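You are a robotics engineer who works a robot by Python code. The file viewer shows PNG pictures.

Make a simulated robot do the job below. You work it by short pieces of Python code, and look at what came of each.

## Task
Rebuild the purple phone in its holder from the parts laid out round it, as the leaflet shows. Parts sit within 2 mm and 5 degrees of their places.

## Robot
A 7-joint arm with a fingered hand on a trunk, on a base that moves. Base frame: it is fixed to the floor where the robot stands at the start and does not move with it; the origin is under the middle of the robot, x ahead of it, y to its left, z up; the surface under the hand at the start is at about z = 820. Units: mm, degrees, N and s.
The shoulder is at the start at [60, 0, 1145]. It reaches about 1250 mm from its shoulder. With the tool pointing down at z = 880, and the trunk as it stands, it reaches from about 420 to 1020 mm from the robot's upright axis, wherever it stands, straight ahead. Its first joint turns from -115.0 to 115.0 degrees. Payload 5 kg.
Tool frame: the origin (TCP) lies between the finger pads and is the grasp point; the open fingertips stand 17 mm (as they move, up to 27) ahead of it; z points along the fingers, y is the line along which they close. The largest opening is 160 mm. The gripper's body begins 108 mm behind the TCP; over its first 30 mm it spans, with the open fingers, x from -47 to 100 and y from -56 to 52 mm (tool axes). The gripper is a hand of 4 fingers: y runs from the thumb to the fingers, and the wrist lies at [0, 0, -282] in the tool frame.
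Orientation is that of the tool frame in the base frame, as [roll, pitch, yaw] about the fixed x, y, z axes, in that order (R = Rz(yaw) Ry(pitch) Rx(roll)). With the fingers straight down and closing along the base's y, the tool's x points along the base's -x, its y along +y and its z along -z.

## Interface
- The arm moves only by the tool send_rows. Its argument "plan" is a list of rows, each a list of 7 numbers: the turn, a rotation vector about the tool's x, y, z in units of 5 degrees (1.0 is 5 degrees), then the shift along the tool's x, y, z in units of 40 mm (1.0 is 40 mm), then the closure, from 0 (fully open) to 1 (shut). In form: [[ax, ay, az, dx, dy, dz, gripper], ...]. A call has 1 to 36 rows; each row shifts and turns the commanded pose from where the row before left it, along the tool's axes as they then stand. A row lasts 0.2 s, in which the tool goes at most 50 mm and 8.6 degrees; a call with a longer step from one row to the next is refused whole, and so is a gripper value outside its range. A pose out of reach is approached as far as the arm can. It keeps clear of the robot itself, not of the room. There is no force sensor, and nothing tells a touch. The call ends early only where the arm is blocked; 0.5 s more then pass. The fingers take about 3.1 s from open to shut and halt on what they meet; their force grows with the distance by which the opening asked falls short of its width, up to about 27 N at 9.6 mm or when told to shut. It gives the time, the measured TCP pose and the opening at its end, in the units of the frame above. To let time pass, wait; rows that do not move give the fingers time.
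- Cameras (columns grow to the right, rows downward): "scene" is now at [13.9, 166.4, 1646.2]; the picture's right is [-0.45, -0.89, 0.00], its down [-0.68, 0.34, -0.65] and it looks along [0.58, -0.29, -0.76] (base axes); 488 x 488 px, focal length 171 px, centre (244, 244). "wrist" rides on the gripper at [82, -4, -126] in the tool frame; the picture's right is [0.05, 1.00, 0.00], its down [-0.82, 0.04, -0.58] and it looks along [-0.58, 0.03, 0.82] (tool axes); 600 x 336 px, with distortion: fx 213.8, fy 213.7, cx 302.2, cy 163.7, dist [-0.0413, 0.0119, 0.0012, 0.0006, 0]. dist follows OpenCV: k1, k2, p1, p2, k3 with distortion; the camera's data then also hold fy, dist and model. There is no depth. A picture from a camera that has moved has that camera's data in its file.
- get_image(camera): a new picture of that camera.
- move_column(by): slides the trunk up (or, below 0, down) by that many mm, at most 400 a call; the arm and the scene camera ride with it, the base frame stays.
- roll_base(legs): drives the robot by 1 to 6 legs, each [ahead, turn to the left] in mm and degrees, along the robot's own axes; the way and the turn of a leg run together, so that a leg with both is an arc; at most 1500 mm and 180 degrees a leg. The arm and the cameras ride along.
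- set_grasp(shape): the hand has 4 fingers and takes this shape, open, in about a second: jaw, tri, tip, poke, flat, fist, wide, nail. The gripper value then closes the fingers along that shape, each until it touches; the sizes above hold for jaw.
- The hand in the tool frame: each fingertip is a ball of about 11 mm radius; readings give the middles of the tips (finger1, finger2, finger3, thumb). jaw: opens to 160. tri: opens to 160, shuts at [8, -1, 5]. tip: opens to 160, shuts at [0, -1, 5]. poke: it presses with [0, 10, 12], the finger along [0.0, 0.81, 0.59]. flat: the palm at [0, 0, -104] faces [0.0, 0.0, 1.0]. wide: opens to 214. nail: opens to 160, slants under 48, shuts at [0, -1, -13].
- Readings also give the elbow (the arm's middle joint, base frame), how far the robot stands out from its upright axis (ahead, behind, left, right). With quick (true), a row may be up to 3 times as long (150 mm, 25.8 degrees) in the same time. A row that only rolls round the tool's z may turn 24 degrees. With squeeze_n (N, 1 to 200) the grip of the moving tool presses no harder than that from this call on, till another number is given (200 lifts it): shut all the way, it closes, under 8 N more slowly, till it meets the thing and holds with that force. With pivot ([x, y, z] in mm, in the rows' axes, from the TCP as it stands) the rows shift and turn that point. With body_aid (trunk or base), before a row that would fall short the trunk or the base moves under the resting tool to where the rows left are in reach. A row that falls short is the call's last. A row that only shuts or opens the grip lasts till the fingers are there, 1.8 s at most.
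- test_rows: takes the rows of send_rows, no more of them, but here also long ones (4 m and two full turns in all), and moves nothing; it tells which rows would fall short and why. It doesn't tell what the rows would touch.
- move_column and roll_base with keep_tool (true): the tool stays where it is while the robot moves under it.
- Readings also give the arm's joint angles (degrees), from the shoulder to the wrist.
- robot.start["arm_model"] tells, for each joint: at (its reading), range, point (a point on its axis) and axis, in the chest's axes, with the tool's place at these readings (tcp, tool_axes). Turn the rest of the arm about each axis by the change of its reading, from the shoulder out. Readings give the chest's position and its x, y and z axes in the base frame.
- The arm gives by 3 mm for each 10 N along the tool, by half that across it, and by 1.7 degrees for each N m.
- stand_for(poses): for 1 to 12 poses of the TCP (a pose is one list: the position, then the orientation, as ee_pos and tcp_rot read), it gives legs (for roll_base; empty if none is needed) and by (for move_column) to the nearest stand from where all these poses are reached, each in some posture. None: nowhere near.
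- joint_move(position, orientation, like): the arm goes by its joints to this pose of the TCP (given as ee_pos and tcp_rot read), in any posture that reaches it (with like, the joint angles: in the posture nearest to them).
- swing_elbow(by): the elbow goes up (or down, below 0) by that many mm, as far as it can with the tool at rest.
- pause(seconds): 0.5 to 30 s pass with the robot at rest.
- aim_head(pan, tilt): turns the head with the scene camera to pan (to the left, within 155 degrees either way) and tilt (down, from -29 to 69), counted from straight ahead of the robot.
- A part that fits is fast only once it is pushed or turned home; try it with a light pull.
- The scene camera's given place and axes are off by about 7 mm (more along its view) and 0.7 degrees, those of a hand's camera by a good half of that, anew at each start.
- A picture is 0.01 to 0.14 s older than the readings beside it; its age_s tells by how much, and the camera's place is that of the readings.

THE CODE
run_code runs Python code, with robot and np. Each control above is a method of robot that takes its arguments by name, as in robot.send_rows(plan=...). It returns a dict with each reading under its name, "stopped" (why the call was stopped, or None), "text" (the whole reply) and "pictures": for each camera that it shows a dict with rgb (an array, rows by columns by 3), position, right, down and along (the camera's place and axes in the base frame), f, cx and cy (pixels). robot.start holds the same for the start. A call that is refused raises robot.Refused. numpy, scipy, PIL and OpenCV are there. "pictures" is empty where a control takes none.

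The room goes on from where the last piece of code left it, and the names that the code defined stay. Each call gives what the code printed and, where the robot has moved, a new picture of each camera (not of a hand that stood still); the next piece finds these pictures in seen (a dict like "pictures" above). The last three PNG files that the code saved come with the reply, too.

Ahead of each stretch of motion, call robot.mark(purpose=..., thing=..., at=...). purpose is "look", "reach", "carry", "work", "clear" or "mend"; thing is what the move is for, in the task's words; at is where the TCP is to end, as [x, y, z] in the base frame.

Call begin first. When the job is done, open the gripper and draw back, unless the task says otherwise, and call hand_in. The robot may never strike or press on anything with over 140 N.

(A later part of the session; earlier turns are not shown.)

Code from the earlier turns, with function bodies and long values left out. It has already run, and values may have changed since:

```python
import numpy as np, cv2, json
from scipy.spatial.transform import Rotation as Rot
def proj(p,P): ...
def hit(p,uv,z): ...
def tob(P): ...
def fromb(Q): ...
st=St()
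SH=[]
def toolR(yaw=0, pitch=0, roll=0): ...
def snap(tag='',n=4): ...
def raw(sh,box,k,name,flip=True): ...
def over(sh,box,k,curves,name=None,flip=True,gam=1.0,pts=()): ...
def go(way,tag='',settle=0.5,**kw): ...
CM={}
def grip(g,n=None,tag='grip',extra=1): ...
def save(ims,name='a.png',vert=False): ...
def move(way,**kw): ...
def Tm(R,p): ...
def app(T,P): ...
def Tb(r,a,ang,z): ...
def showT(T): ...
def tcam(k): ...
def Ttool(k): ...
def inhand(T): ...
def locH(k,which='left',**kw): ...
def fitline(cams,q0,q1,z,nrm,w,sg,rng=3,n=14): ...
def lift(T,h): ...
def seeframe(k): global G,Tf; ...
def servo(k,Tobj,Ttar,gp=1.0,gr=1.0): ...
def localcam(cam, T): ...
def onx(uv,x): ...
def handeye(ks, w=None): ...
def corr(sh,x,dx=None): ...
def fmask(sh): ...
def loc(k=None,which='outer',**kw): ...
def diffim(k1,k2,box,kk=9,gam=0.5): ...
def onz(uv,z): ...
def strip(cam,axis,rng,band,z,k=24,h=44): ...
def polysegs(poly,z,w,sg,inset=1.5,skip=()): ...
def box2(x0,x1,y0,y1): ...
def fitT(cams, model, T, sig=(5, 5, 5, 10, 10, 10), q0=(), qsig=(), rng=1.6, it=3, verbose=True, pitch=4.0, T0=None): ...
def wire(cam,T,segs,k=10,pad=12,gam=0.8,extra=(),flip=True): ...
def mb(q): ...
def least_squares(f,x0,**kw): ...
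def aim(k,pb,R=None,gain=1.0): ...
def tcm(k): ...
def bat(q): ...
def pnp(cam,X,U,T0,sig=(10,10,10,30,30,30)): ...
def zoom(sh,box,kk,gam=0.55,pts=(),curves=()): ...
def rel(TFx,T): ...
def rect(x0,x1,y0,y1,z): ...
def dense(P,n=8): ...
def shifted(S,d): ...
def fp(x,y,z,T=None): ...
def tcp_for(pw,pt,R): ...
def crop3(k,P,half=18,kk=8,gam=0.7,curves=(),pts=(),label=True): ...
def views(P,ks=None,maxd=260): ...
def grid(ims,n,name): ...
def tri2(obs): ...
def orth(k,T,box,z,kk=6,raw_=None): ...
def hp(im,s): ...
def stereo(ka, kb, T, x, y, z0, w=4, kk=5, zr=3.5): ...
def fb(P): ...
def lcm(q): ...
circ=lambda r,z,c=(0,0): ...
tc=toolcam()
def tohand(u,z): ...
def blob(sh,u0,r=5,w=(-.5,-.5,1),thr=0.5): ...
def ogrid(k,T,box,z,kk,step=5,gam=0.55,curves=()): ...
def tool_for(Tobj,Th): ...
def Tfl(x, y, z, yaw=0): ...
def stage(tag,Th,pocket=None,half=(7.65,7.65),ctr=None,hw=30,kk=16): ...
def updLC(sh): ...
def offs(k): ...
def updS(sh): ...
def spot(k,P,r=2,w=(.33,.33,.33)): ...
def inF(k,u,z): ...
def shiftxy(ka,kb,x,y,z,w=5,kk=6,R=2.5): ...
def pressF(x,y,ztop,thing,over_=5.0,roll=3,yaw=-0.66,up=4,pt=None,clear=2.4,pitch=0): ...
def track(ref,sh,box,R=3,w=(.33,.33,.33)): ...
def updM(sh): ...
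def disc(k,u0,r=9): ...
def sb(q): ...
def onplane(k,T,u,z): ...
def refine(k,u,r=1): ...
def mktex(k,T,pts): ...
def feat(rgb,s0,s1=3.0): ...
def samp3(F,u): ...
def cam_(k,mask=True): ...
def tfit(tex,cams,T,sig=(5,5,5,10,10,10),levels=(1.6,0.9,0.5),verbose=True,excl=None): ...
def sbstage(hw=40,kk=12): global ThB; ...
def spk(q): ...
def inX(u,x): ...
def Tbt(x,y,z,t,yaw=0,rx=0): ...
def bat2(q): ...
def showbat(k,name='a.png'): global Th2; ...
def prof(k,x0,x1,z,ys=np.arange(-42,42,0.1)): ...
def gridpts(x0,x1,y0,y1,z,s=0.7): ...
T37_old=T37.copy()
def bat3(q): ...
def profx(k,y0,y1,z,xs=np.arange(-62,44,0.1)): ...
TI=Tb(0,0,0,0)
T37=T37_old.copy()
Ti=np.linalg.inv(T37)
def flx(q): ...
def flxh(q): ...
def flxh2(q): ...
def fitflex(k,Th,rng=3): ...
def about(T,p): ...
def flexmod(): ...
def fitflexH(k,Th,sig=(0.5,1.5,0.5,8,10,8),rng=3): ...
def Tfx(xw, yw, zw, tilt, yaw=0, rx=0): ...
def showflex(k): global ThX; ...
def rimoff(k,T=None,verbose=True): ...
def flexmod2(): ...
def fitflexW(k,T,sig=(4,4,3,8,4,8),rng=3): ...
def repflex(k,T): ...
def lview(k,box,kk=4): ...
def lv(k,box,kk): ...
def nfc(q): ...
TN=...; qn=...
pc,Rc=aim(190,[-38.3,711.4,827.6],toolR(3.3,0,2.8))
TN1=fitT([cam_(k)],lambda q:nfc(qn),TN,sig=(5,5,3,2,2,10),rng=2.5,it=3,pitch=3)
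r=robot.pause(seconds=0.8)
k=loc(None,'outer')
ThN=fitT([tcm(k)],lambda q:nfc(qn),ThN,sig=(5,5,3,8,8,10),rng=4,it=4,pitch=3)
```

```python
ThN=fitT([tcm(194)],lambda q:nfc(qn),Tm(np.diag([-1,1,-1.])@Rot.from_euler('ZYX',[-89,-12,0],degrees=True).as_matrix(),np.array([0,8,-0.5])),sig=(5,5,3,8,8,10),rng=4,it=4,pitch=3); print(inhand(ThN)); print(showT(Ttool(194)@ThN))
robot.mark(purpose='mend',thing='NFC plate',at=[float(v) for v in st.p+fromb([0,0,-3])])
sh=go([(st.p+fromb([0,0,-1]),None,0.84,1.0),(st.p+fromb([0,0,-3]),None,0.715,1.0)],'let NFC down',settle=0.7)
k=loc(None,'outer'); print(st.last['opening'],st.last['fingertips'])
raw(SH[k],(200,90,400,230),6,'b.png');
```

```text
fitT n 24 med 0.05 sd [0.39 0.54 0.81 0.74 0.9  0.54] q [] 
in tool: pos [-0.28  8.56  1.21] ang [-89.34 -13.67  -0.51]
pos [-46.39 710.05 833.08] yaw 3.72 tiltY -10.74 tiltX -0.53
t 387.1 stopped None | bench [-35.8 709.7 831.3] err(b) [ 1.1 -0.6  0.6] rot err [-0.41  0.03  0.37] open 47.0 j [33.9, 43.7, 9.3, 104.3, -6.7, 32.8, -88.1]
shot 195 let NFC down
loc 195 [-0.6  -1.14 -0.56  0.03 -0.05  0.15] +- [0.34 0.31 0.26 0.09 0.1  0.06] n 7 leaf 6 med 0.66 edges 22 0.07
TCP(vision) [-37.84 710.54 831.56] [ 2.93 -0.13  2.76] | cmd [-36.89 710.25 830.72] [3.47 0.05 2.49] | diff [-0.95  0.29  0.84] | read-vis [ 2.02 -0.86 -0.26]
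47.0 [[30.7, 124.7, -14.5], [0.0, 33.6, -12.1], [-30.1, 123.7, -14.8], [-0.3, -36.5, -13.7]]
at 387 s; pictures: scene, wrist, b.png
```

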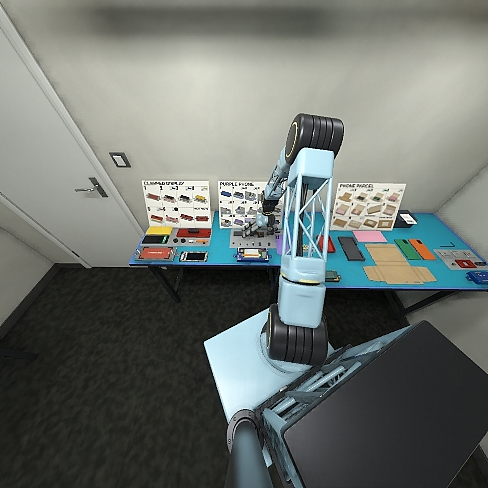

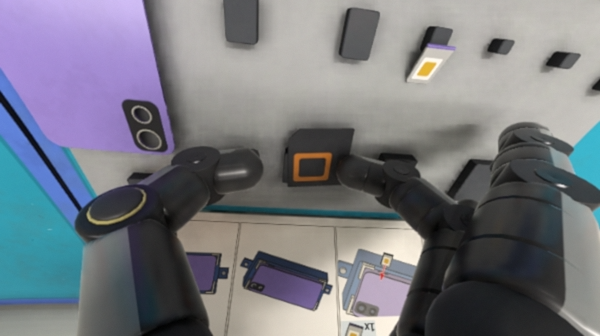

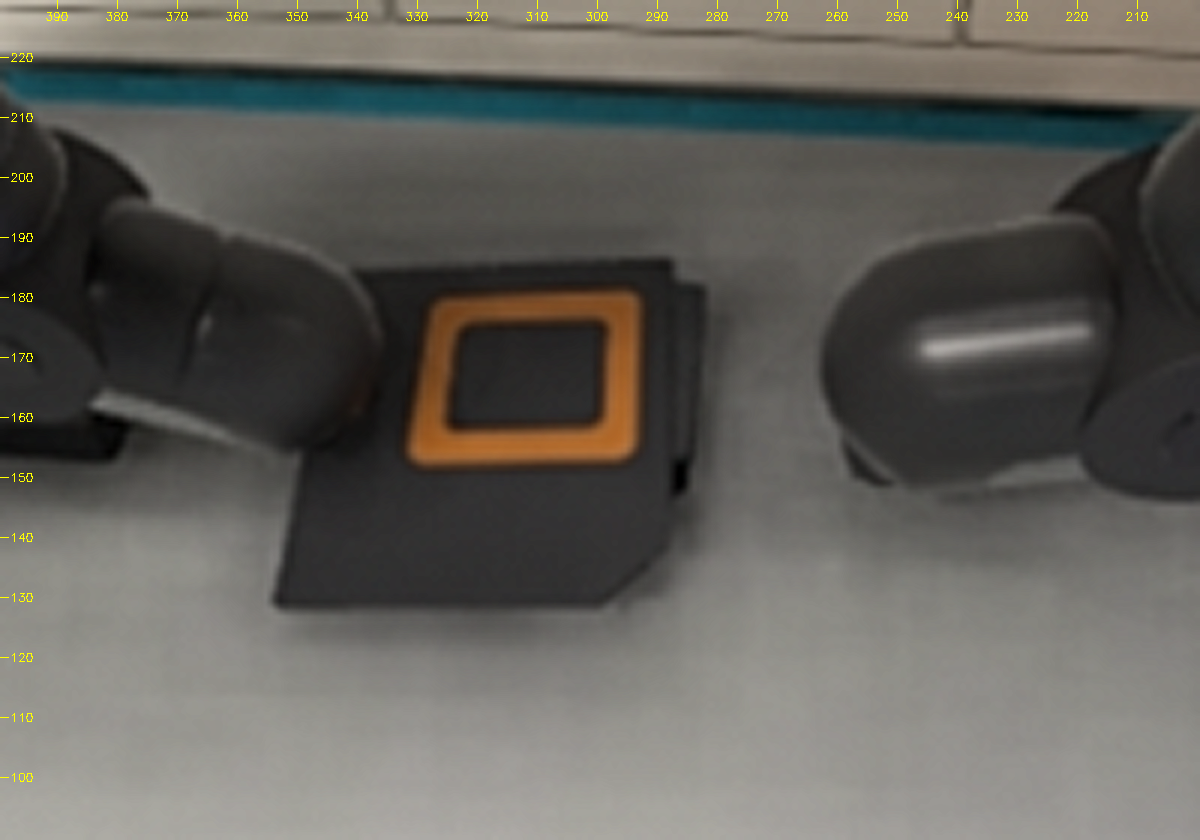

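```python
k=195
TN2=fitT([cam_(k)],lambda q:nfc(qn),Tb(-50.5,710.5,4.5,831.5),sig=(5,5,3,8,8,10),rng=4,it=4,pitch=3); print(showT(TN2)); print(inhand(np.linalg.inv(Ttool(k))@TN2))
print([tob(p).round(1).tolist() for p in hit(CM[k],[(281.7,182),(283.5,153)],830.4)])
save([ogrid(k,TI,(-85,-6,678,746),830.8,12,step=5,gam=0.5)],'a.png')
```

```text
fitT n 77 med 0.15 sd [0.06 0.18 0.27 0.26 0.46 0.24] q [] 
pos [-50.6  709.69 832.47] yaw 4.07 tiltY -3.22 tiltX -0.89
in tool: pos [ 0.2  12.82 -0.29] ang [-88.86  -5.98  -0.81]
[[-27.4, 732.7, 830.4], [-27.3, 707.6, 830.4]]
at 387 s; pictures: a.png
```

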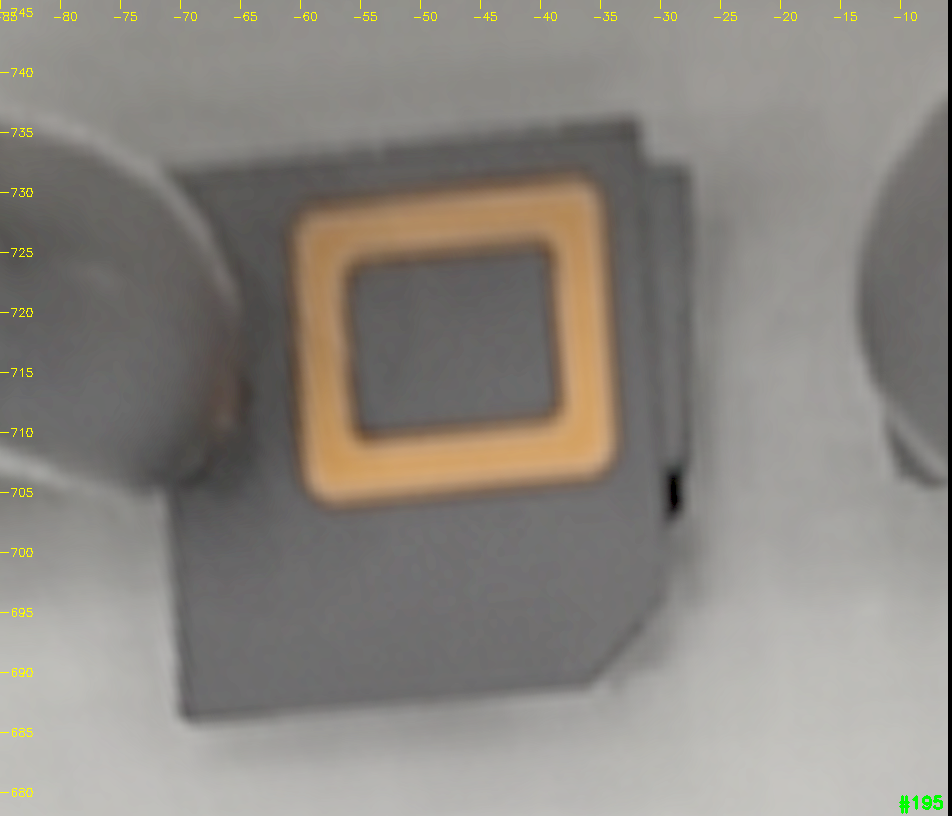

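```python
for k in (39,40,42,43,45,46,66,69,122,124,127,128,130,131,132,133,147,176,191):
    if k in CM:
        T=Ttool(k); tp=np.array(SH[k]['tips'],float); w=app(T,tp); print(k,SH[k]['tag'],'tcp',tob(T[:3,3]).round(1),'cmd z',round(SH[k]['cp'][2],1),'finger',tob(w[1]).round(1),'thumb',tob(w[3]).round(1),SH[k]['opening'])
ims=[]
for k in (174,191):
    for i in (1,3):
        tp=np.array(SH[k]['tips'][i],float); u=proj(tc,tp[None])[0]; x0,y0=int(u[0])-26,int(u[1])-28
        d=tp-tc['position']; d/=np.linalg.norm(d); e1=np.cross(d,[0,1,0]); e1/=np.linalg.norm(e1); e2=np.cross(d,e1); a=np.linspace(0,6.283,40)
        ims.append(over(SH[k],(x0,y0,x0+52,y0+52),11,[(proj(tc,tp+11*(np.cos(a)[:,None]*e1+np.sin(a)[:,None]*e2)),(255,0,255))],gam=0.45))
grid(ims,2,'a.png')
```

```text
39 mb_low tcp [-111.1  722.   829.1] cmd z 829.5 finger [-141.3  724.3  841.5] thumb [-76.5 719.9 840.6] 40.1
40 mb_grip tcp [-111.1  722.3  829.5] cmd z 827.6 finger [-134.5  724.5  842.7] thumb [-81.5 719.9 840.9] 30.4
42 bat_over tcp [-192.   722.9  846. ] cmd z 845.0 finger [-198.9  722.9  857.5] thumb [-179.2  722.8  859.2] 0.1
43 bat_drag tcp [-213.7  723.5  833.6] cmd z 831.8 finger [-221.3  723.4  845.5] thumb [-201.3  724.3  847. ] 0.1
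45 bat_hook1 tcp [-171.2  723.6  834.2] cmd z 833.6 finger [-201.7  723.1  849.3] thumb [-137.2  723.7  844.6] 40.7
46 bat_push tcp [-195.6  723.6  832.2] cmd z 832.1 finger [-226.1  723.   847.2] thumb [-161.6  723.5  842.6] 40.8
66 mb5_low tcp [-119.   722.8  824.5] cmd z 825.4 finger [-151.   727.2  836.8] thumb [-83.2 720.9 836.9] 42.8
69 g tcp [-118.8  723.   826.2] cmd z 825.4 finger [-143.1  727.2  839.9] thumb [-86.  721.2 837.2] 34.1
122 SB straddle tcp [-63.8 650.6 824.5] cmd z 825.2 finger [-86.6 653.9 837.5] thumb [-37.3 654.5 836. ] 26.3
124 g tcp [-63.7 651.  825.1] cmd z 825.2 finger [-81.4 654.6 838.1] thumb [-40.5 655.  837. ] 18.0
127 SB straddle2 tcp [-58.6 652.5 826.5] cmd z 825.8 finger [-82.4 656.6 838.2] thumb [-32.  658.3 839. ] 25.8
128 SB straddle3 tcp [-59.5 651.6 825.2] cmd z 824.6 finger [-83.3 655.7 836.8] thumb [-33.  657.4 837.7] 25.8
130 g tcp [-60.3 652.  826.2] cmd z 824.6 finger [-76.9 655.9 838.3] thumb [-39.3 656.6 838. ] 15.1
131 lift SB2 tcp [-59.5 653.4 828.8] cmd z 827.6 finger [-74.9 657.4 840.6] thumb [-41.7 658.7 841.7] 11.7
132 SB reopen2 tcp [-59.1 656.1 828.3] cmd z 828.1 finger [-85.1 659.3 840.2] thumb [-30.5 660.3 839.6] 32.8
133 SB free tcp [-59.  654.8 832.2] cmd z 832.6 finger [-85.  657.4 844.5] thumb [-28.7 659.3 844.8] 32.2
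147 down at speaker tcp [  3.5 633.  831.5] cmd z 830.9 finger [-22.2 639.3 844.3] thumb [ 32.4 626.9 843.6] 32.5
176 down at flex 2 tcp [104.3 741.  827.3] cmd z 825.7 finger [101.8 724.6 841.1] thumb [107.6 763.3 839.4] 15.6
191 down at NFC tcp [-38.  711.  827.9] cmd z 825.3 finger [-70.4 708.7 841.5] thumb [ -2.3 712.4 840. ] 47.4
at 387 s; pictures: a.png
```

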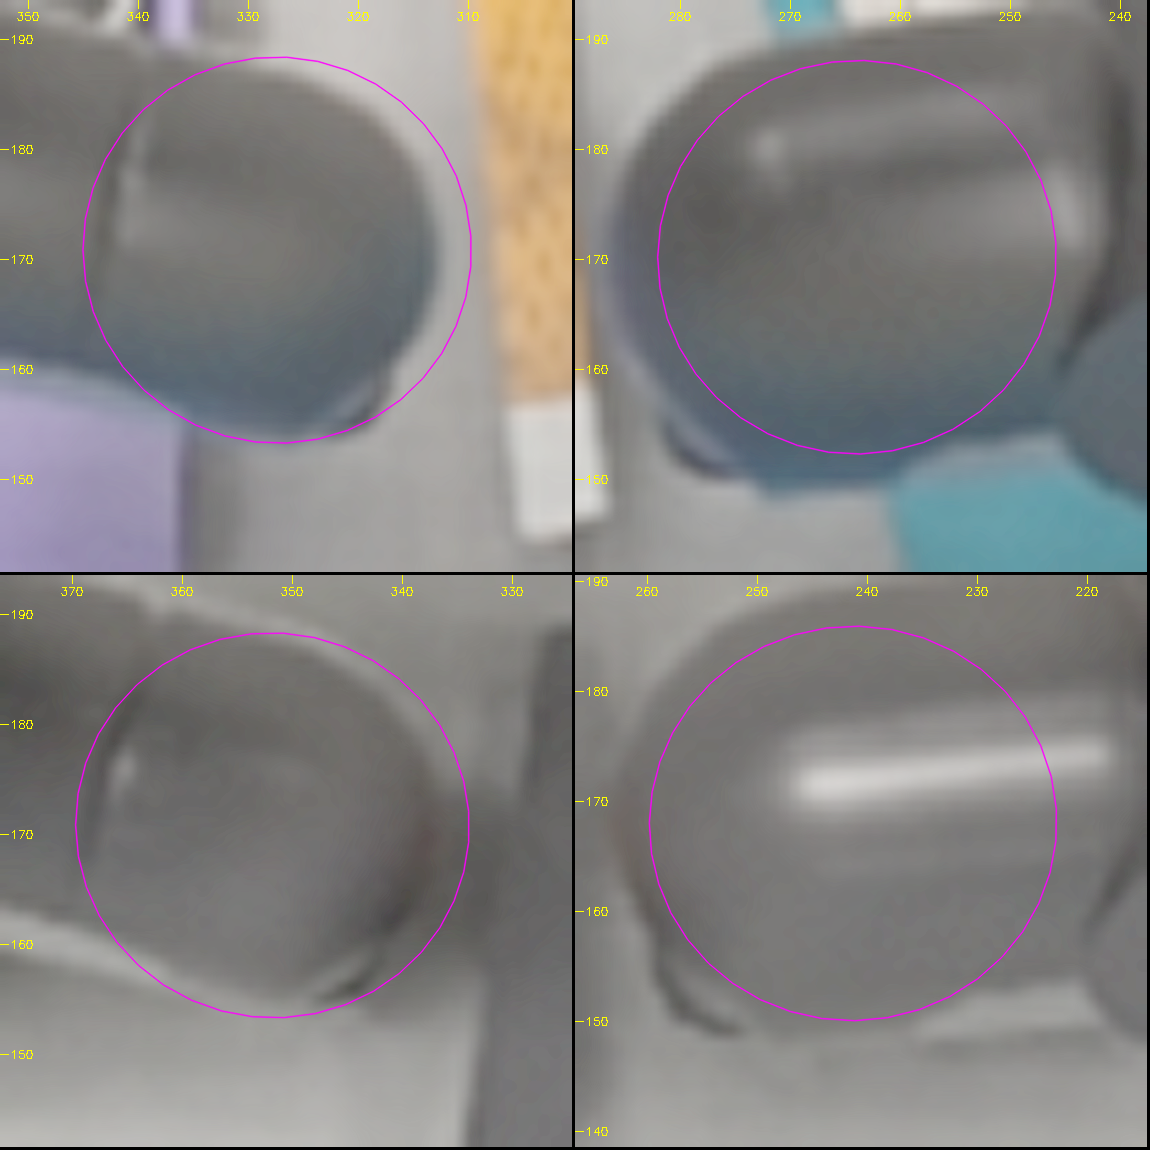

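```python
k=195
p1,Rc=aim(k,[-48.7,709.8,832.5],toolR(3.3,0,2.0)); p2,_=aim(k,[-48.7,709.8,823.6]); p3,_=aim(k,[-41.5,710.2,823.6])
robot.mark(purpose='mend',thing='NFC plate',at=[float(v) for v in p3])
sh=go([(p1,Rc,None,4),(p2,None,None,3),(p3,None,None,2)],'NFC straddle low',settle=0.6)
k=loc(None,'outer'); print(st.last['opening'],st.last['fingertips'],[tob(p).round(1).tolist() for p in app(Ttool(k),np.array(st.last['fingertips']))])
TN2=fitT([cam_(k)],lambda q:nfc(qn),Tb(-47,710.3,3.5,831.5),sig=(5,5,3,8,8,10),rng=5,it=5,pitch=3); print(showT(TN2)); print(inhand(np.linalg.inv(Ttool(k))@TN2))
save([crop3(k,TN2[:3,3],55,10,curves=[(app(TN2,rect(-20.9,20.9,-23.3,23.3,0)),(255,0,255))],gam=0.55)],'a.png')
```

```text
t 390.1 stopped None | bench [-40.5 710.  824.1] err(b) [0.1 0.1 1.3] rot err [ 0.03 -0.24  0.24] open 47.0 j [32.5, 44.2, 8.3, 104.6, -7.8, 31.5, -87.0]
shot 196 NFC straddle low
loc 196 [-0.8  -0.36  0.06  0.   -0.03  0.15] +- [0.34 0.32 0.24 0.1  0.1  0.06] n 5 leaf 4 med 0.61 edges 23 0.03
TCP(vision) [-41.23 710.69 823.19] [3.47 0.45 1.7 ] | cmd [-40.55 709.91 822.76] [3.85 0.17 1.73] | diff [-0.68  0.78  0.44] | read-vis [ 0.76 -0.65  0.91]
47.0 [[30.7, 124.7, -14.5], [0.0, 33.6, -12.1], [-30.1, 123.7, -14.8], [-0.3, -36.5, -13.7]] [[-163.4, 672.4, 841.1], [-74.4, 708.6, 836.3], [-166.0, 733.1, 841.9], [-4.4, 713.1, 835.8]]
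fitT n 69 med 0.09 sd [0.06 0.2  0.27 0.24 0.43 0.31] q [] 
pos [-50.54 710.42 831.47] yaw 0.92 tiltY -15.12 tiltX 0.36
in tool: pos [-0.36  9.55 -8.  ] ang [-92.45 -16.84  -0.03]
at 390 s; pictures: scene, wrist, a.png
```

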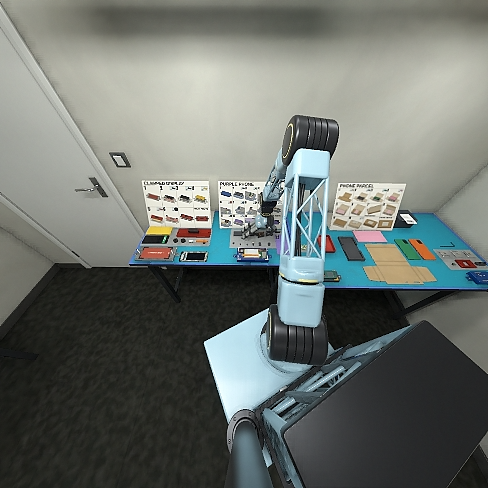

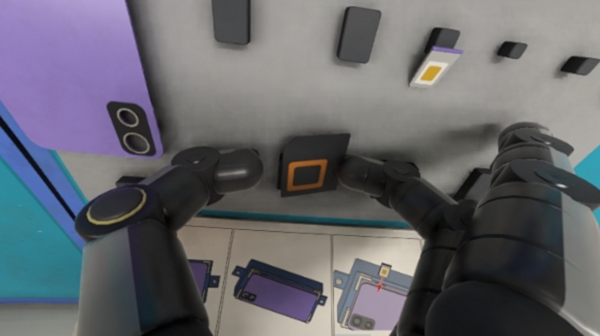

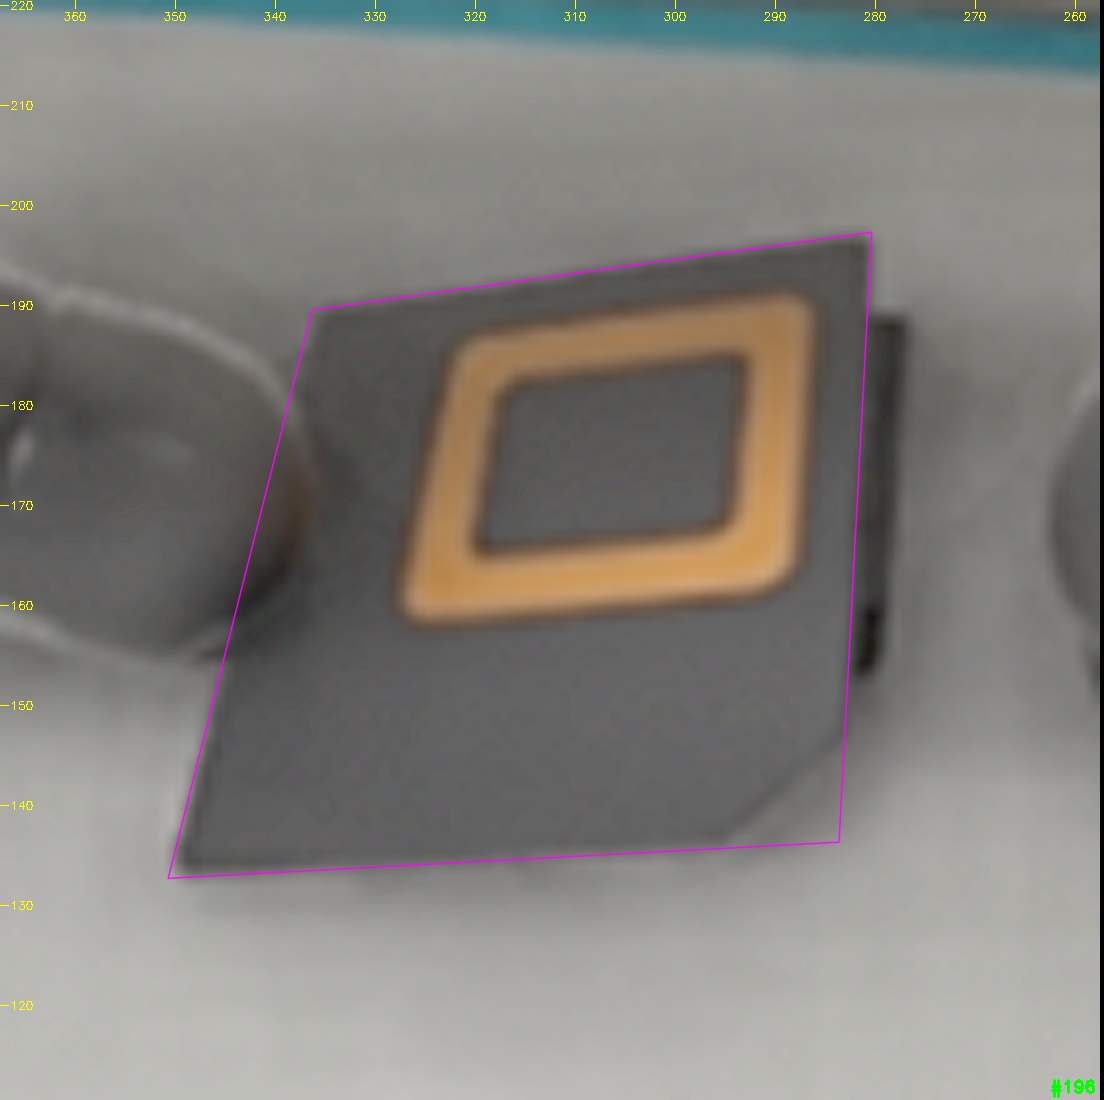

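```python
k=196
p1,Rc=aim(k,[-38.0,710.5,828.2],toolR(3.0,0,2.3))
sh=go([(p1,Rc,None,1.2)],'NFC level',settle=0.6)
k=loc(None,'outer'); print(st.last['opening'],st.last['fingertips'],[tob(p).round(1).tolist() for p in app(Ttool(k),np.array(st.last['fingertips']))])
TN2=fitT([cam_(k)],lambda q:nfc(qn),Tb(-47.5,710.3,2,831.5),sig=(5,5,3,8,8,10),rng=5,it=5,pitch=3); print(showT(TN2)); Th_=np.linalg.inv(Ttool(k))@TN2; print(inhand(Th_),app(Th_,[[-20.9,0,0],[20.9,0,0]]).round(1))
save([crop3(k,TN2[:3,3],55,10,curves=[(app(TN2,rect(-20.9,20.9,-23.3,23.3,0)),(255,0,255))],gam=0.55)],'a.png')
```

```text
t 391.9 stopped None | bench [-37.4 708.6 827.4] err(b) [-0.1 -1.2 -0.4] rot err [ 0.03 -0.18  0.17] open 47.0 j [33.4, 43.8, 8.9, 104.5, -7.3, 32.5, -87.4]
shot 197 NFC level
loc 197 [-0.21 -0.66  0.17  0.01 -0.    0.17] +- [0.34 0.32 0.31 0.1  0.1  0.06] n 7 leaf 6 med 0.84 edges 23 0.08
TCP(vision) [-37.86 709.17 828.81] [ 3.04 -0.18  2.24] | cmd [-37.32 709.72 827.76] [ 3.38 -0.28  2.33] | diff [-0.54 -0.55  1.05] | read-vis [ 0.48 -0.61 -1.41]
47.0 [[30.7, 124.7, -14.5], [0.0, 33.6, -12.1], [-30.1, 123.7, -14.8], [-0.3, -36.5, -13.7]] [[-160.1, 672.0, 848.3], [-70.9, 707.5, 842.2], [-162.3, 732.8, 848.3], [-0.9, 711.5, 841.1]]
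fitT n 77 med 0.08 sd [0.04 0.16 0.23 0.22 0.41 0.21] q [] 
pos [-46.31 710.64 832.47] yaw 4.24 tiltY -0.14 tiltX 0.58
in tool: pos [-1.9   8.5  -3.33] ang [-88.8   -2.38   0.71] [[ -1.5  29.4  -2.5]
 [ -2.3 -12.4  -4.2]]
at 392 s; pictures: scene, wrist, a.png
```

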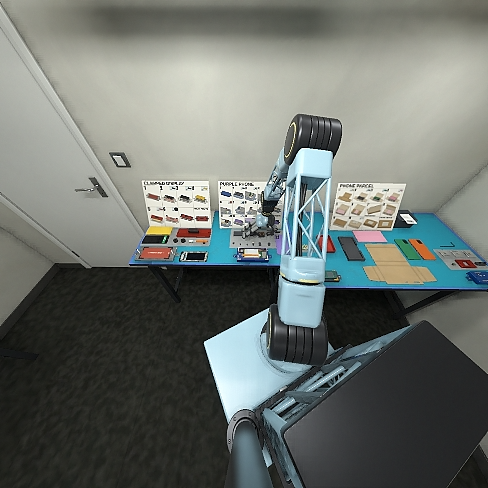

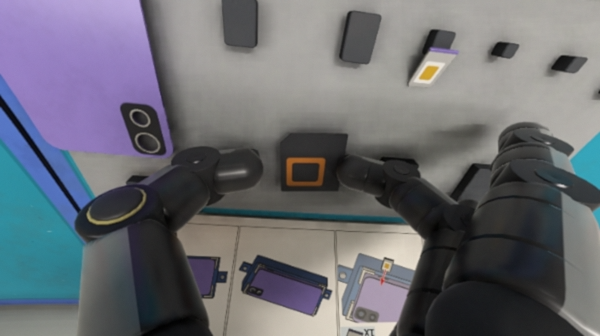

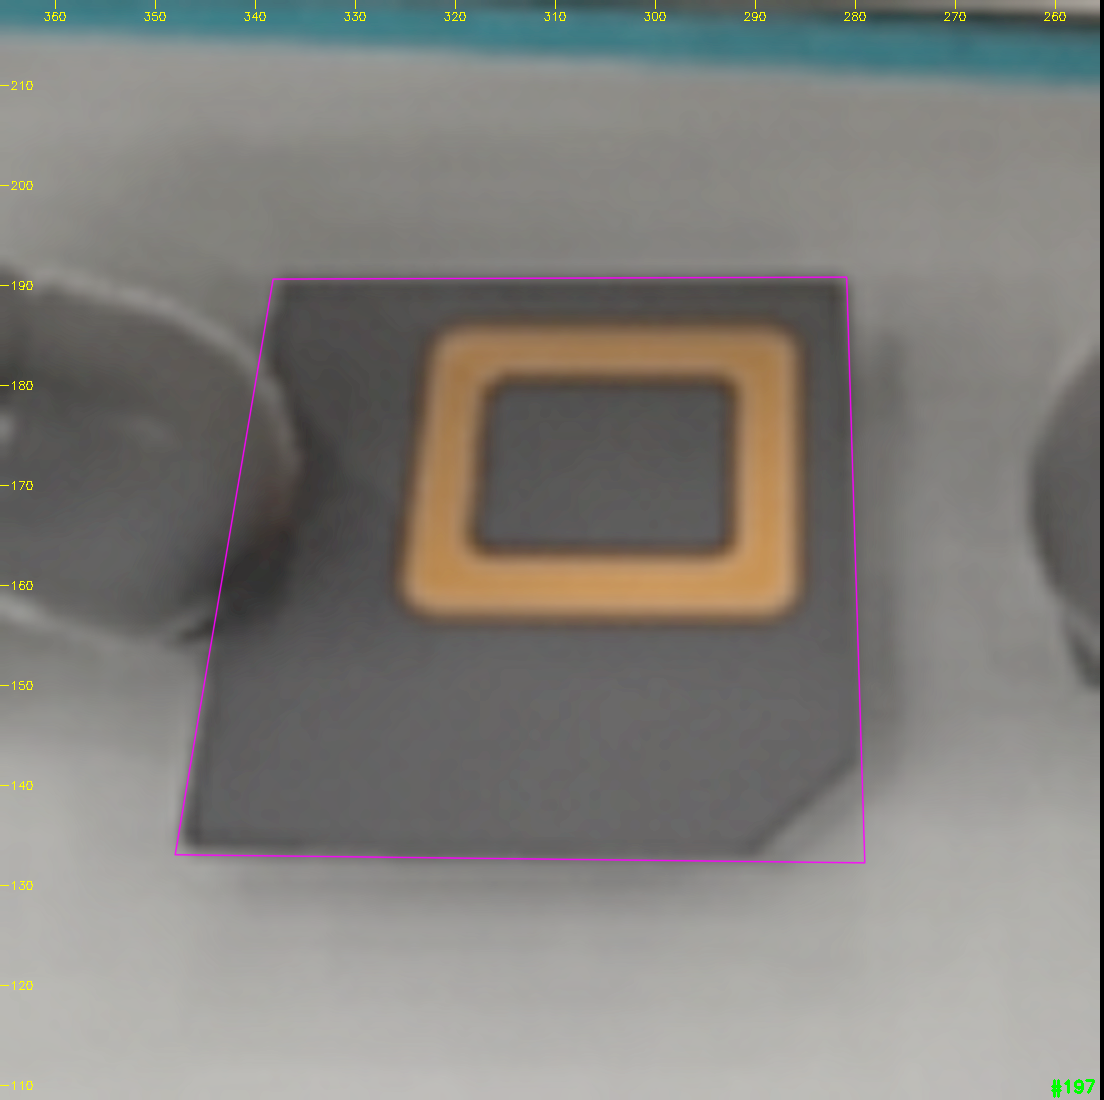

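```python
sh=go([(None,None,0.77,1),(None,None,0.82,1)],'cage NFC',settle=0.8)
k=loc(None,'outer'); print(st.last['opening'],st.last['fingertips'])
Th_=fitT([tcm(k)],lambda q:nfc(qn),Tm(Th_[:3,:3],np.array([-1.9,-1,-3.3])),sig=(5,5,3,8,8,10),rng=5,it=5,pitch=3); print(inhand(Th_),app(Th_,[[-20.9,0,0],[20.9,0,0]]).round(1)); TN2=Ttool(k)@Th_; print(showT(TN2))
save([crop3(k,TN2[:3,3],55,10,curves=[(app(TN2,rect(-20.9,20.9,-23.3,23.3,0)),(255,0,255))],gam=0.55)],'a.png')
```

```text
t 394.6 stopped None | bench [-37.3 708.6 827.6] err(b) [ 0.  -1.1 -0.2] rot err [ 0.03 -0.18  0.17] open 31.3 j [33.4, 43.8, 8.9, 104.5, -7.3, 32.5, -87.4]
shot 198 cage NFC
loc 198 [-0.5  -0.78 -0.18  0.01  0.08  0.13] +- [0.31 0.29 0.3  0.09 0.09 0.06] n 9 leaf 5 med 0.78 edges 21 0.08
TCP(vision) [-37.72 708.89 829.23] [ 3.12 -0.18  2.27] | cmd [-37.32 709.72 827.76] [ 3.38 -0.28  2.33] | diff [-0.4  -0.83  1.47] | read-vis [ 0.42 -0.28 -1.63]
31.3 [[29.8, 120.2, -11.3], [-0.4, 26.4, -12.6], [-30.0, 120.6, -12.1], [-0.1, -28.9, -14.1]]
fitT n 64 med 0.07 sd [0.05 0.23 0.36 0.34 0.43 0.24] q [] 
in tool: pos [-2.55  0.06 -3.43] ang [-83.6   -1.     2.38] [[ -0.2  20.8  -3.1]
 [ -4.9 -20.7  -3.8]]
pos [-37.79 711.45 832.65] yaw 9.52 tiltY 1.28 tiltX 2.46
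at 395 s; pictures: scene, wrist, a.png
```

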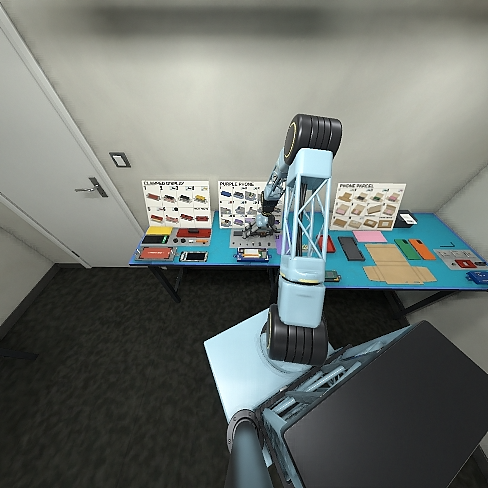

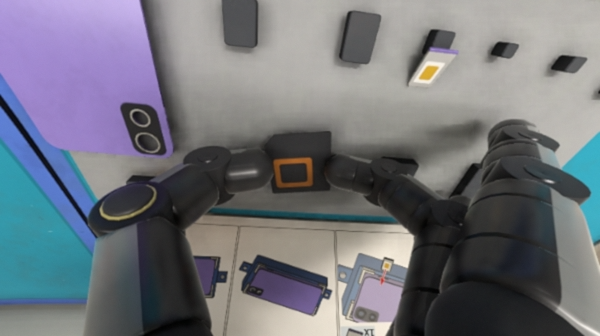

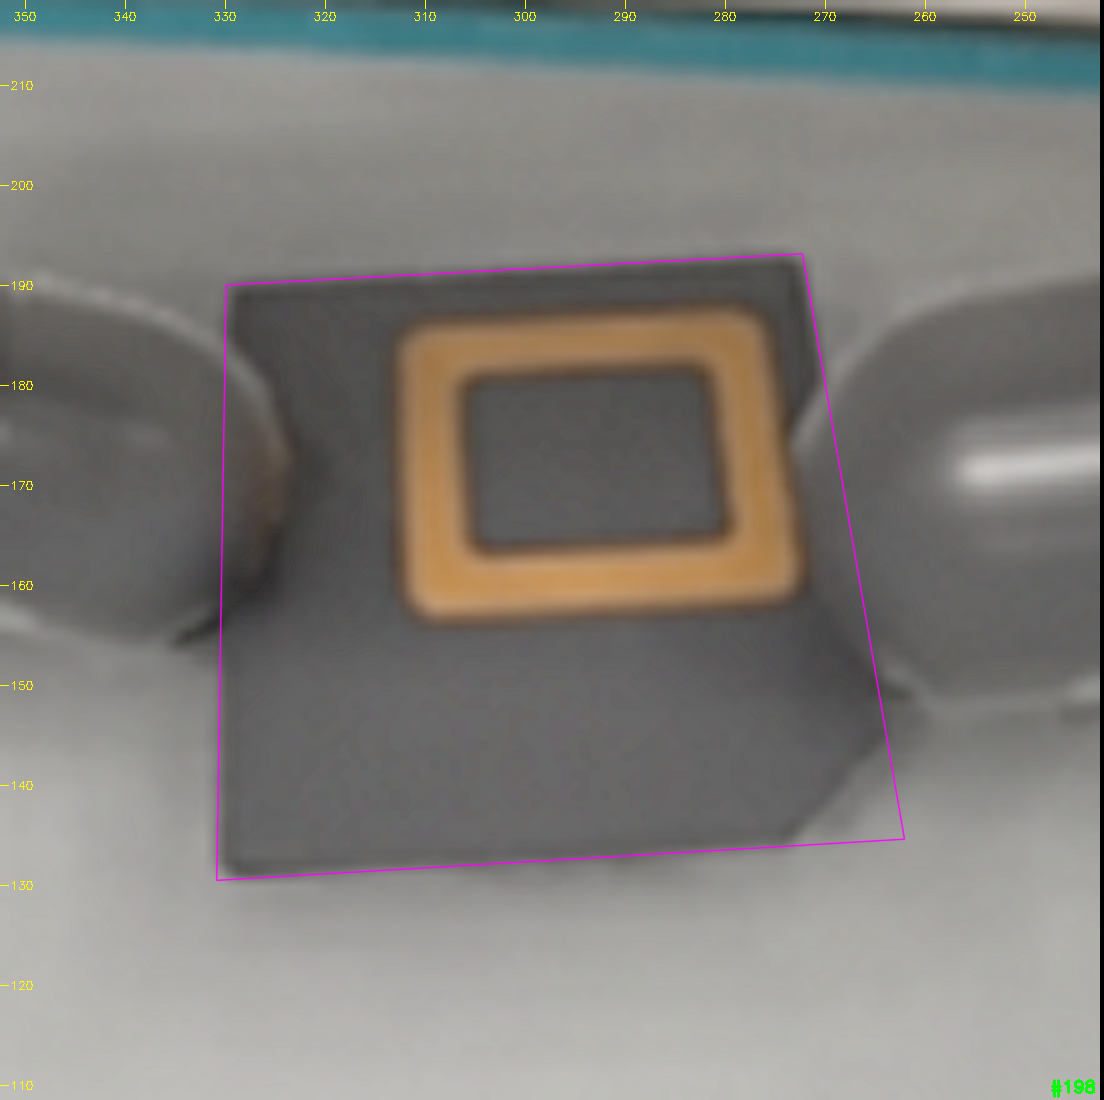

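```python
robot.mark(purpose='carry',thing='NFC plate',at=[float(v) for v in fp(57.9,-11.2,-1)])
sh=go([(st.p+fromb([0,0,3]),None,None,0.8),(st.p+fromb([0,0,7]),None,None,2)],'lift NFC 2',settle=0.6)
k=loc(None,'outer'); print(st.last['opening'],st.last['fingertips'])
Th_=fitT([tcm(k)],lambda q:nfc(qn),Th_,sig=(5,5,3,8,8,10),rng=4,it=5,pitch=3); print(inhand(Th_),app(Th_,[[-20.9,0,0],[20.9,0,0]]).round(1)); TN2=Ttool(k)@Th_; print(showT(TN2))
save([crop3(k,TN2[:3,3],55,10,curves=[(app(TN2,rect(-20.9,20.9,-23.3,23.3,0)),(255,0,255))],gam=0.55)],'a.png')
```

```text
t 396.8 stopped None | bench [-36.9 708.4 834.7] err(b) [ 0.5 -1.3 -0.1] rot err [ 0.03 -0.18  0.17] open 29.8 j [33.5, 43.3, 9.0, 104.5, -7.2, 33.0, -87.4]
shot 199 lift NFC 2
loc 199 [-0.46 -1.61 -0.34  0.17 -0.01  0.07] +- [0.35 0.32 0.27 0.1  0.09 0.07] n 7 leaf 6 med 0.57 edges 20 0.09
TCP(vision) [-37.77 709.15 835.22] [ 3.14 -0.22  2.3 ] | cmd [-37.32 709.72 834.76] [ 3.38 -0.28  2.33] | diff [-0.45 -0.57  0.46] | read-vis [ 0.92 -0.77 -0.52]
29.8 [[30.3, 119.7, -11.0], [0.0, 24.9, -10.5], [-30.2, 120.1, -11.6], [-0.1, -28.9, -14.1]]
fitT n 63 med 0.08 sd [0.04 0.23 0.38 0.31 0.43 0.24] q [] 
in tool: pos [-2.33 -0.01 -3.41] ang [-84.05  -0.62  -0.15] [[ -0.2  20.8  -3.2]
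 [ -4.5 -20.8  -3.6]]
pos [-37.75 711.5  838.62] yaw 9.08 tiltY 1.69 tiltX -0.14
at 397 s; pictures: scene, wrist, a.png
```

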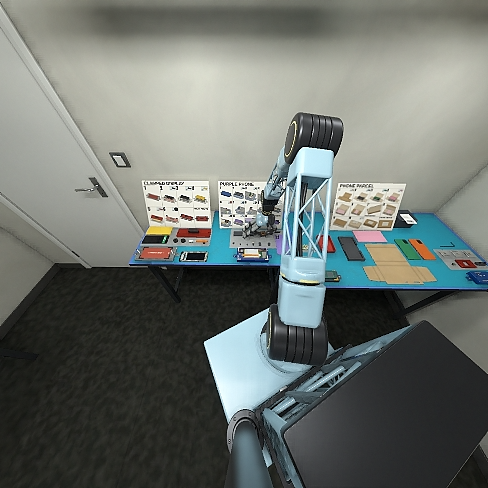

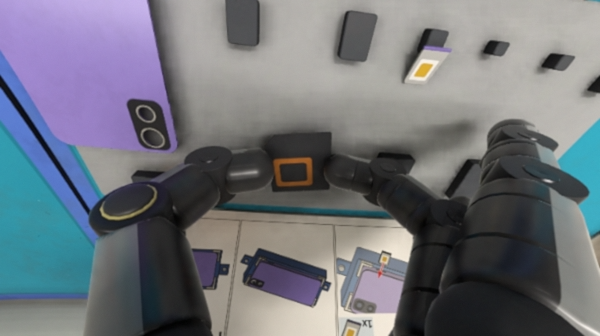

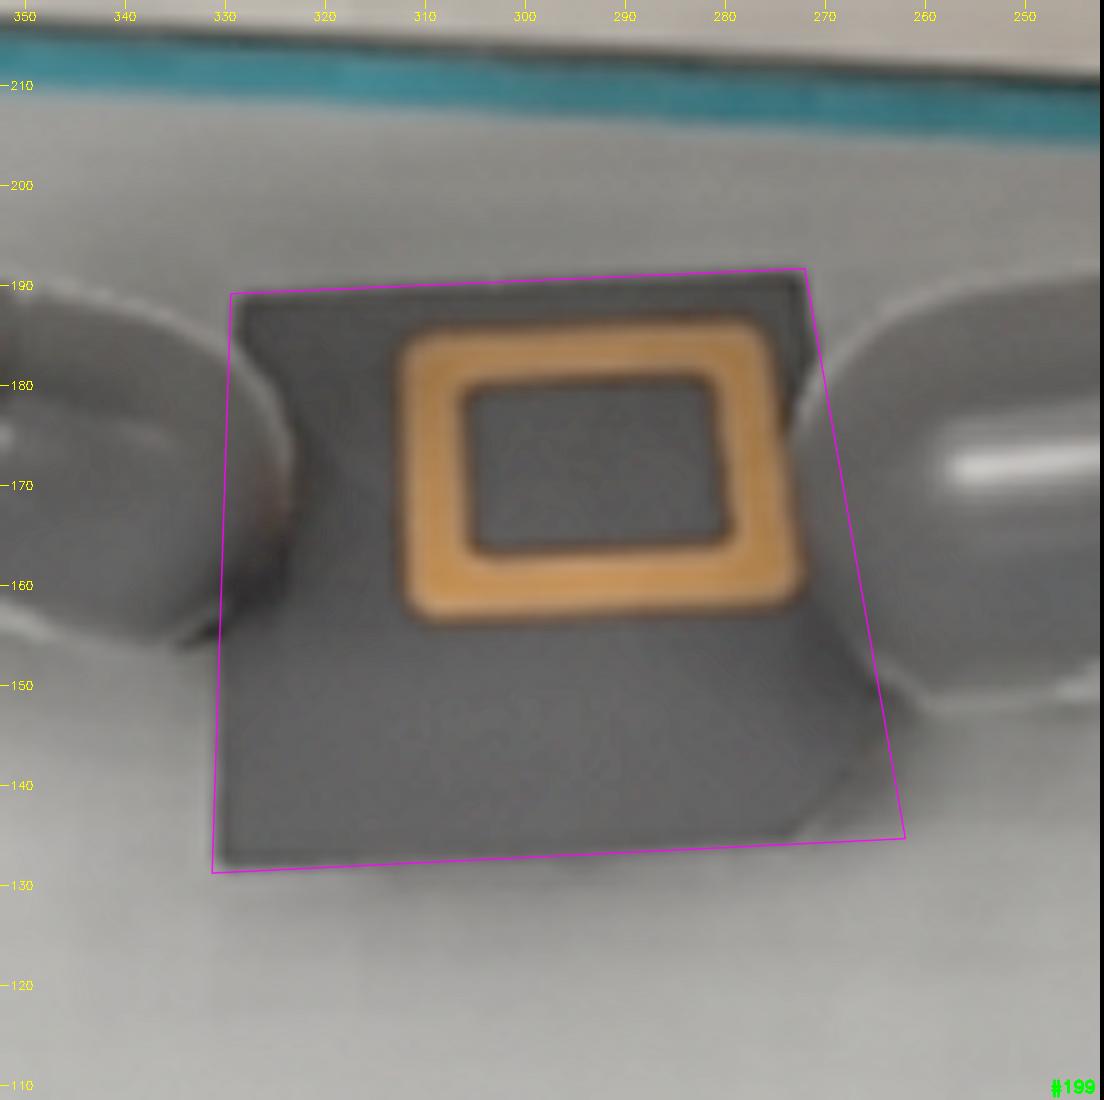

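```python
ThN=Th_.copy(); k=199
Tt=tool_for(Tfl(57.9,-11.8,9.5)@Tm(Rot.from_euler('y',0.7,degrees=True).as_matrix(),np.zeros(3)),ThN); print(tob(Tt[:3,3]))
Rc=Tt[:3,:3]@Ttool(k)[:3,:3].T@SH[k]['cR']; pt=Tt[:3,3]+fromb([1.0,-0.7,-0.8])-fromb([0,0,0])
way=[(fromb([-38,706,848]),None,None,5),(fromb([-41,680,868]),None,None,9),(pt+fromb([1,25,8]),Rc,None,13),(pt+fromb([0,6,4]),Rc,None,9),(pt,Rc,None,4)]
sh=go(way,'NFC over board',settle=0.6)
k=loc(None,'outer'); print(st.last['opening'],st.last['fingertips'])
def shownfc(k):
    global ThN
    ThN=fitT([tcm(k)],lambda q:nfc(qn)[5:],ThN,sig=(2,2,0.5,2,2,5),rng=3,it=4,pitch=2); print(inhand(ThN)); Tw=Ttool(k)@ThN; print(rel(T37,Tw),'tcp',(Ti@Ttool(k))[:3,3].round(2)); rimoff(k)
    save([crop3(k,Tw[:3,3],60,9,curves=[(app(Tw,dense(rect(-20.9,20.9,-23.3,23.3,0))),(255,0,255)),(app(T37,dense(rect(37,78.8,-35.1,11.5,-1))),(255,255,0))],gam=0.55)],'a.png')
shownfc(k)
```

```text
[-52.5912873  529.64347808 862.12499531]
t 402.2 stopped None | bench [-50.4 528.9 859.1] err(b) [ 1.2 -0.1 -2.2] rot err [ 0.06  0.26 -0.  ] open 29.8 j [30.1, 29.1, 6.5, 131.3, -5.3, 19.9, -76.6]
shot 200 NFC over board
loc 200 [ 0.33 -0.92  0.63  0.01 -0.01  0.08] +- [0.17 0.17 0.14 0.04 0.04 0.02] n 9 leaf 5 med 0.37 edges 194 0.06
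TCP(vision) [-53.03 530.03 860.19] [-6.5  -0.33  1.41] | cmd [-51.59 528.94 861.32] [-6.41 -0.04  1.36] | diff [-1.44  1.08 -1.13] | read-vis [ 2.65 -1.14 -1.09]
29.8 [[30.3, 119.7, -11.0], [0.0, 24.9, -10.5], [-30.2, 120.1, -11.6], [-0.1, -28.9, -14.1]]
fitT n 53 med 0.1 sd [0.07 0.26 0.36 0.35 0.78 0.47] q [] 
in tool: pos [-2.56  0.   -3.16] ang [-84.14  -0.92  -0.19]
in frame: [ 57.46 -11.18   7.3 ] ang [ 0.06  0.4  -0.48] tcp [ 57.13 -13.74   4.16]
200 rim offset x,y,yaw [ 1.17 -0.56 -0.06] size [ 0.49 -0.  ] n 42
at 402 s; pictures: scene, wrist, a.png
```

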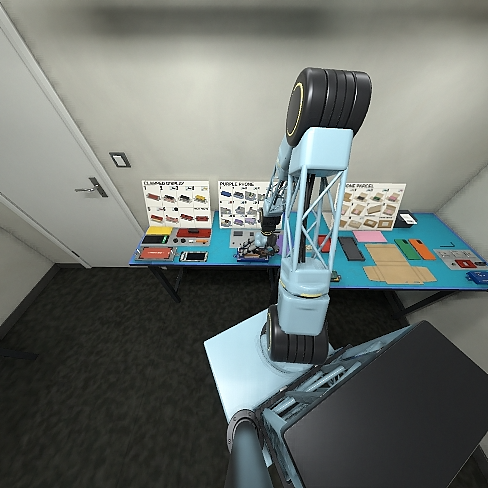

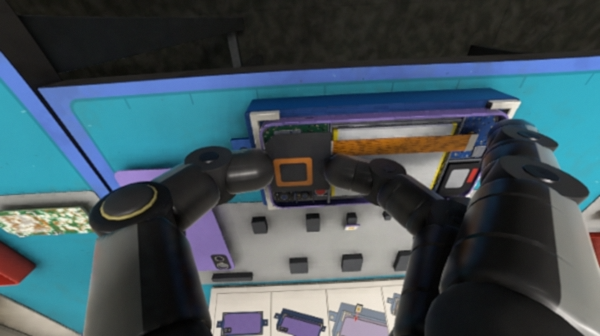

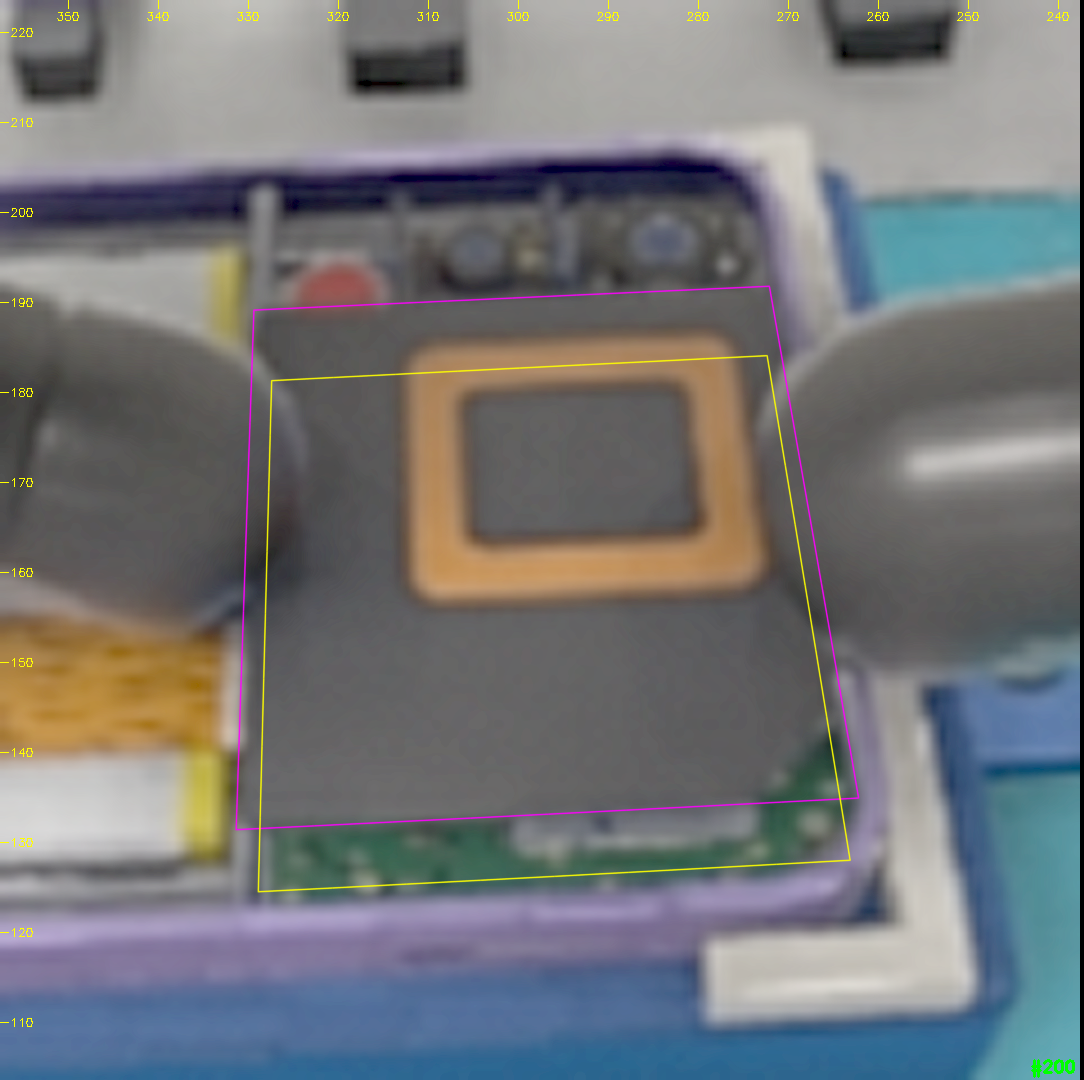

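```python
for k,T in ((200,T37),(37,T37_old),(119,T37_old)):
    xs,p=profx(k,24,33,-3.4,xs=np.arange(30,40,0.05)); g=p.mean(1); print(k,'rib',round(xs[np.argmax(g*(abs(xs-35.2)<2))],2))
    xs,p=profx(k,-28,-22,0,xs=np.arange(76,86,0.05)); g=p[:,0]-p[:,1]+0.35*p[:,0]; print(k,'rim',round(xs[np.argmax(g*(abs(xs-81.3)<2))],2))
k=200
pc,Rc=servo(k,Ttool(k)@ThN,Tfl(57.9,-11.8,2.4),gr=0)
sh=go([(pc,Rc,None,1.6)],'NFC down',settle=0.6)
k=loc(None,'outer'); print(st.last['opening'],st.last['fingertips']); shownfc(k)
```

```text
200 rib 35.5
200 rim 83.25
37 rib 35.05
37 rim 76.0
119 rib 37.05
119 rim 83.25
t 404.0 stopped None | bench [-49.  527.5 856.9] err(b) [ 2.2 -0.9  0.5] rot err [ 0.06  0.26 -0.  ] open 29.8 j [30.2, 29.4, 6.4, 131.3, -5.3, 19.6, -76.7]
shot 201 NFC down
loc 201 [1.13 0.95 0.08 0.21 0.15 0.2 ] +- [0.17 0.17 0.15 0.04 0.04 0.02] n 11 leaf 5 med 0.45 edges 197 0.07
TCP(vision) [-52.   529.85 857.78] [-6.47 -0.46  1.54] | cmd [-51.17 528.33 856.42] [-6.41 -0.04  1.36] | diff [-0.83  1.52  1.36] | read-vis [ 3.   -2.4  -0.88]
29.8 [[30.3, 119.7, -11.0], [0.0, 24.9, -10.5], [-30.2, 120.1, -11.6], [-0.1, -28.9, -14.1]]
fitT n 53 med 0.1 sd [0.07 0.26 0.37 0.36 0.81 0.49] q [] 
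in tool: pos [-2.73  0.03 -2.93] ang [-84.24  -0.92   0.03]
in frame: [ 58.49 -11.18   4.65] ang [-0.01  0.54 -0.38] tcp [ 58.17 -13.91   1.75]
201 rim offset x,y,yaw [ 2.6  -0.32  0.06] size [ 0.52 -0.01] n 45
at 404 s; pictures: scene, wrist, a.png
```

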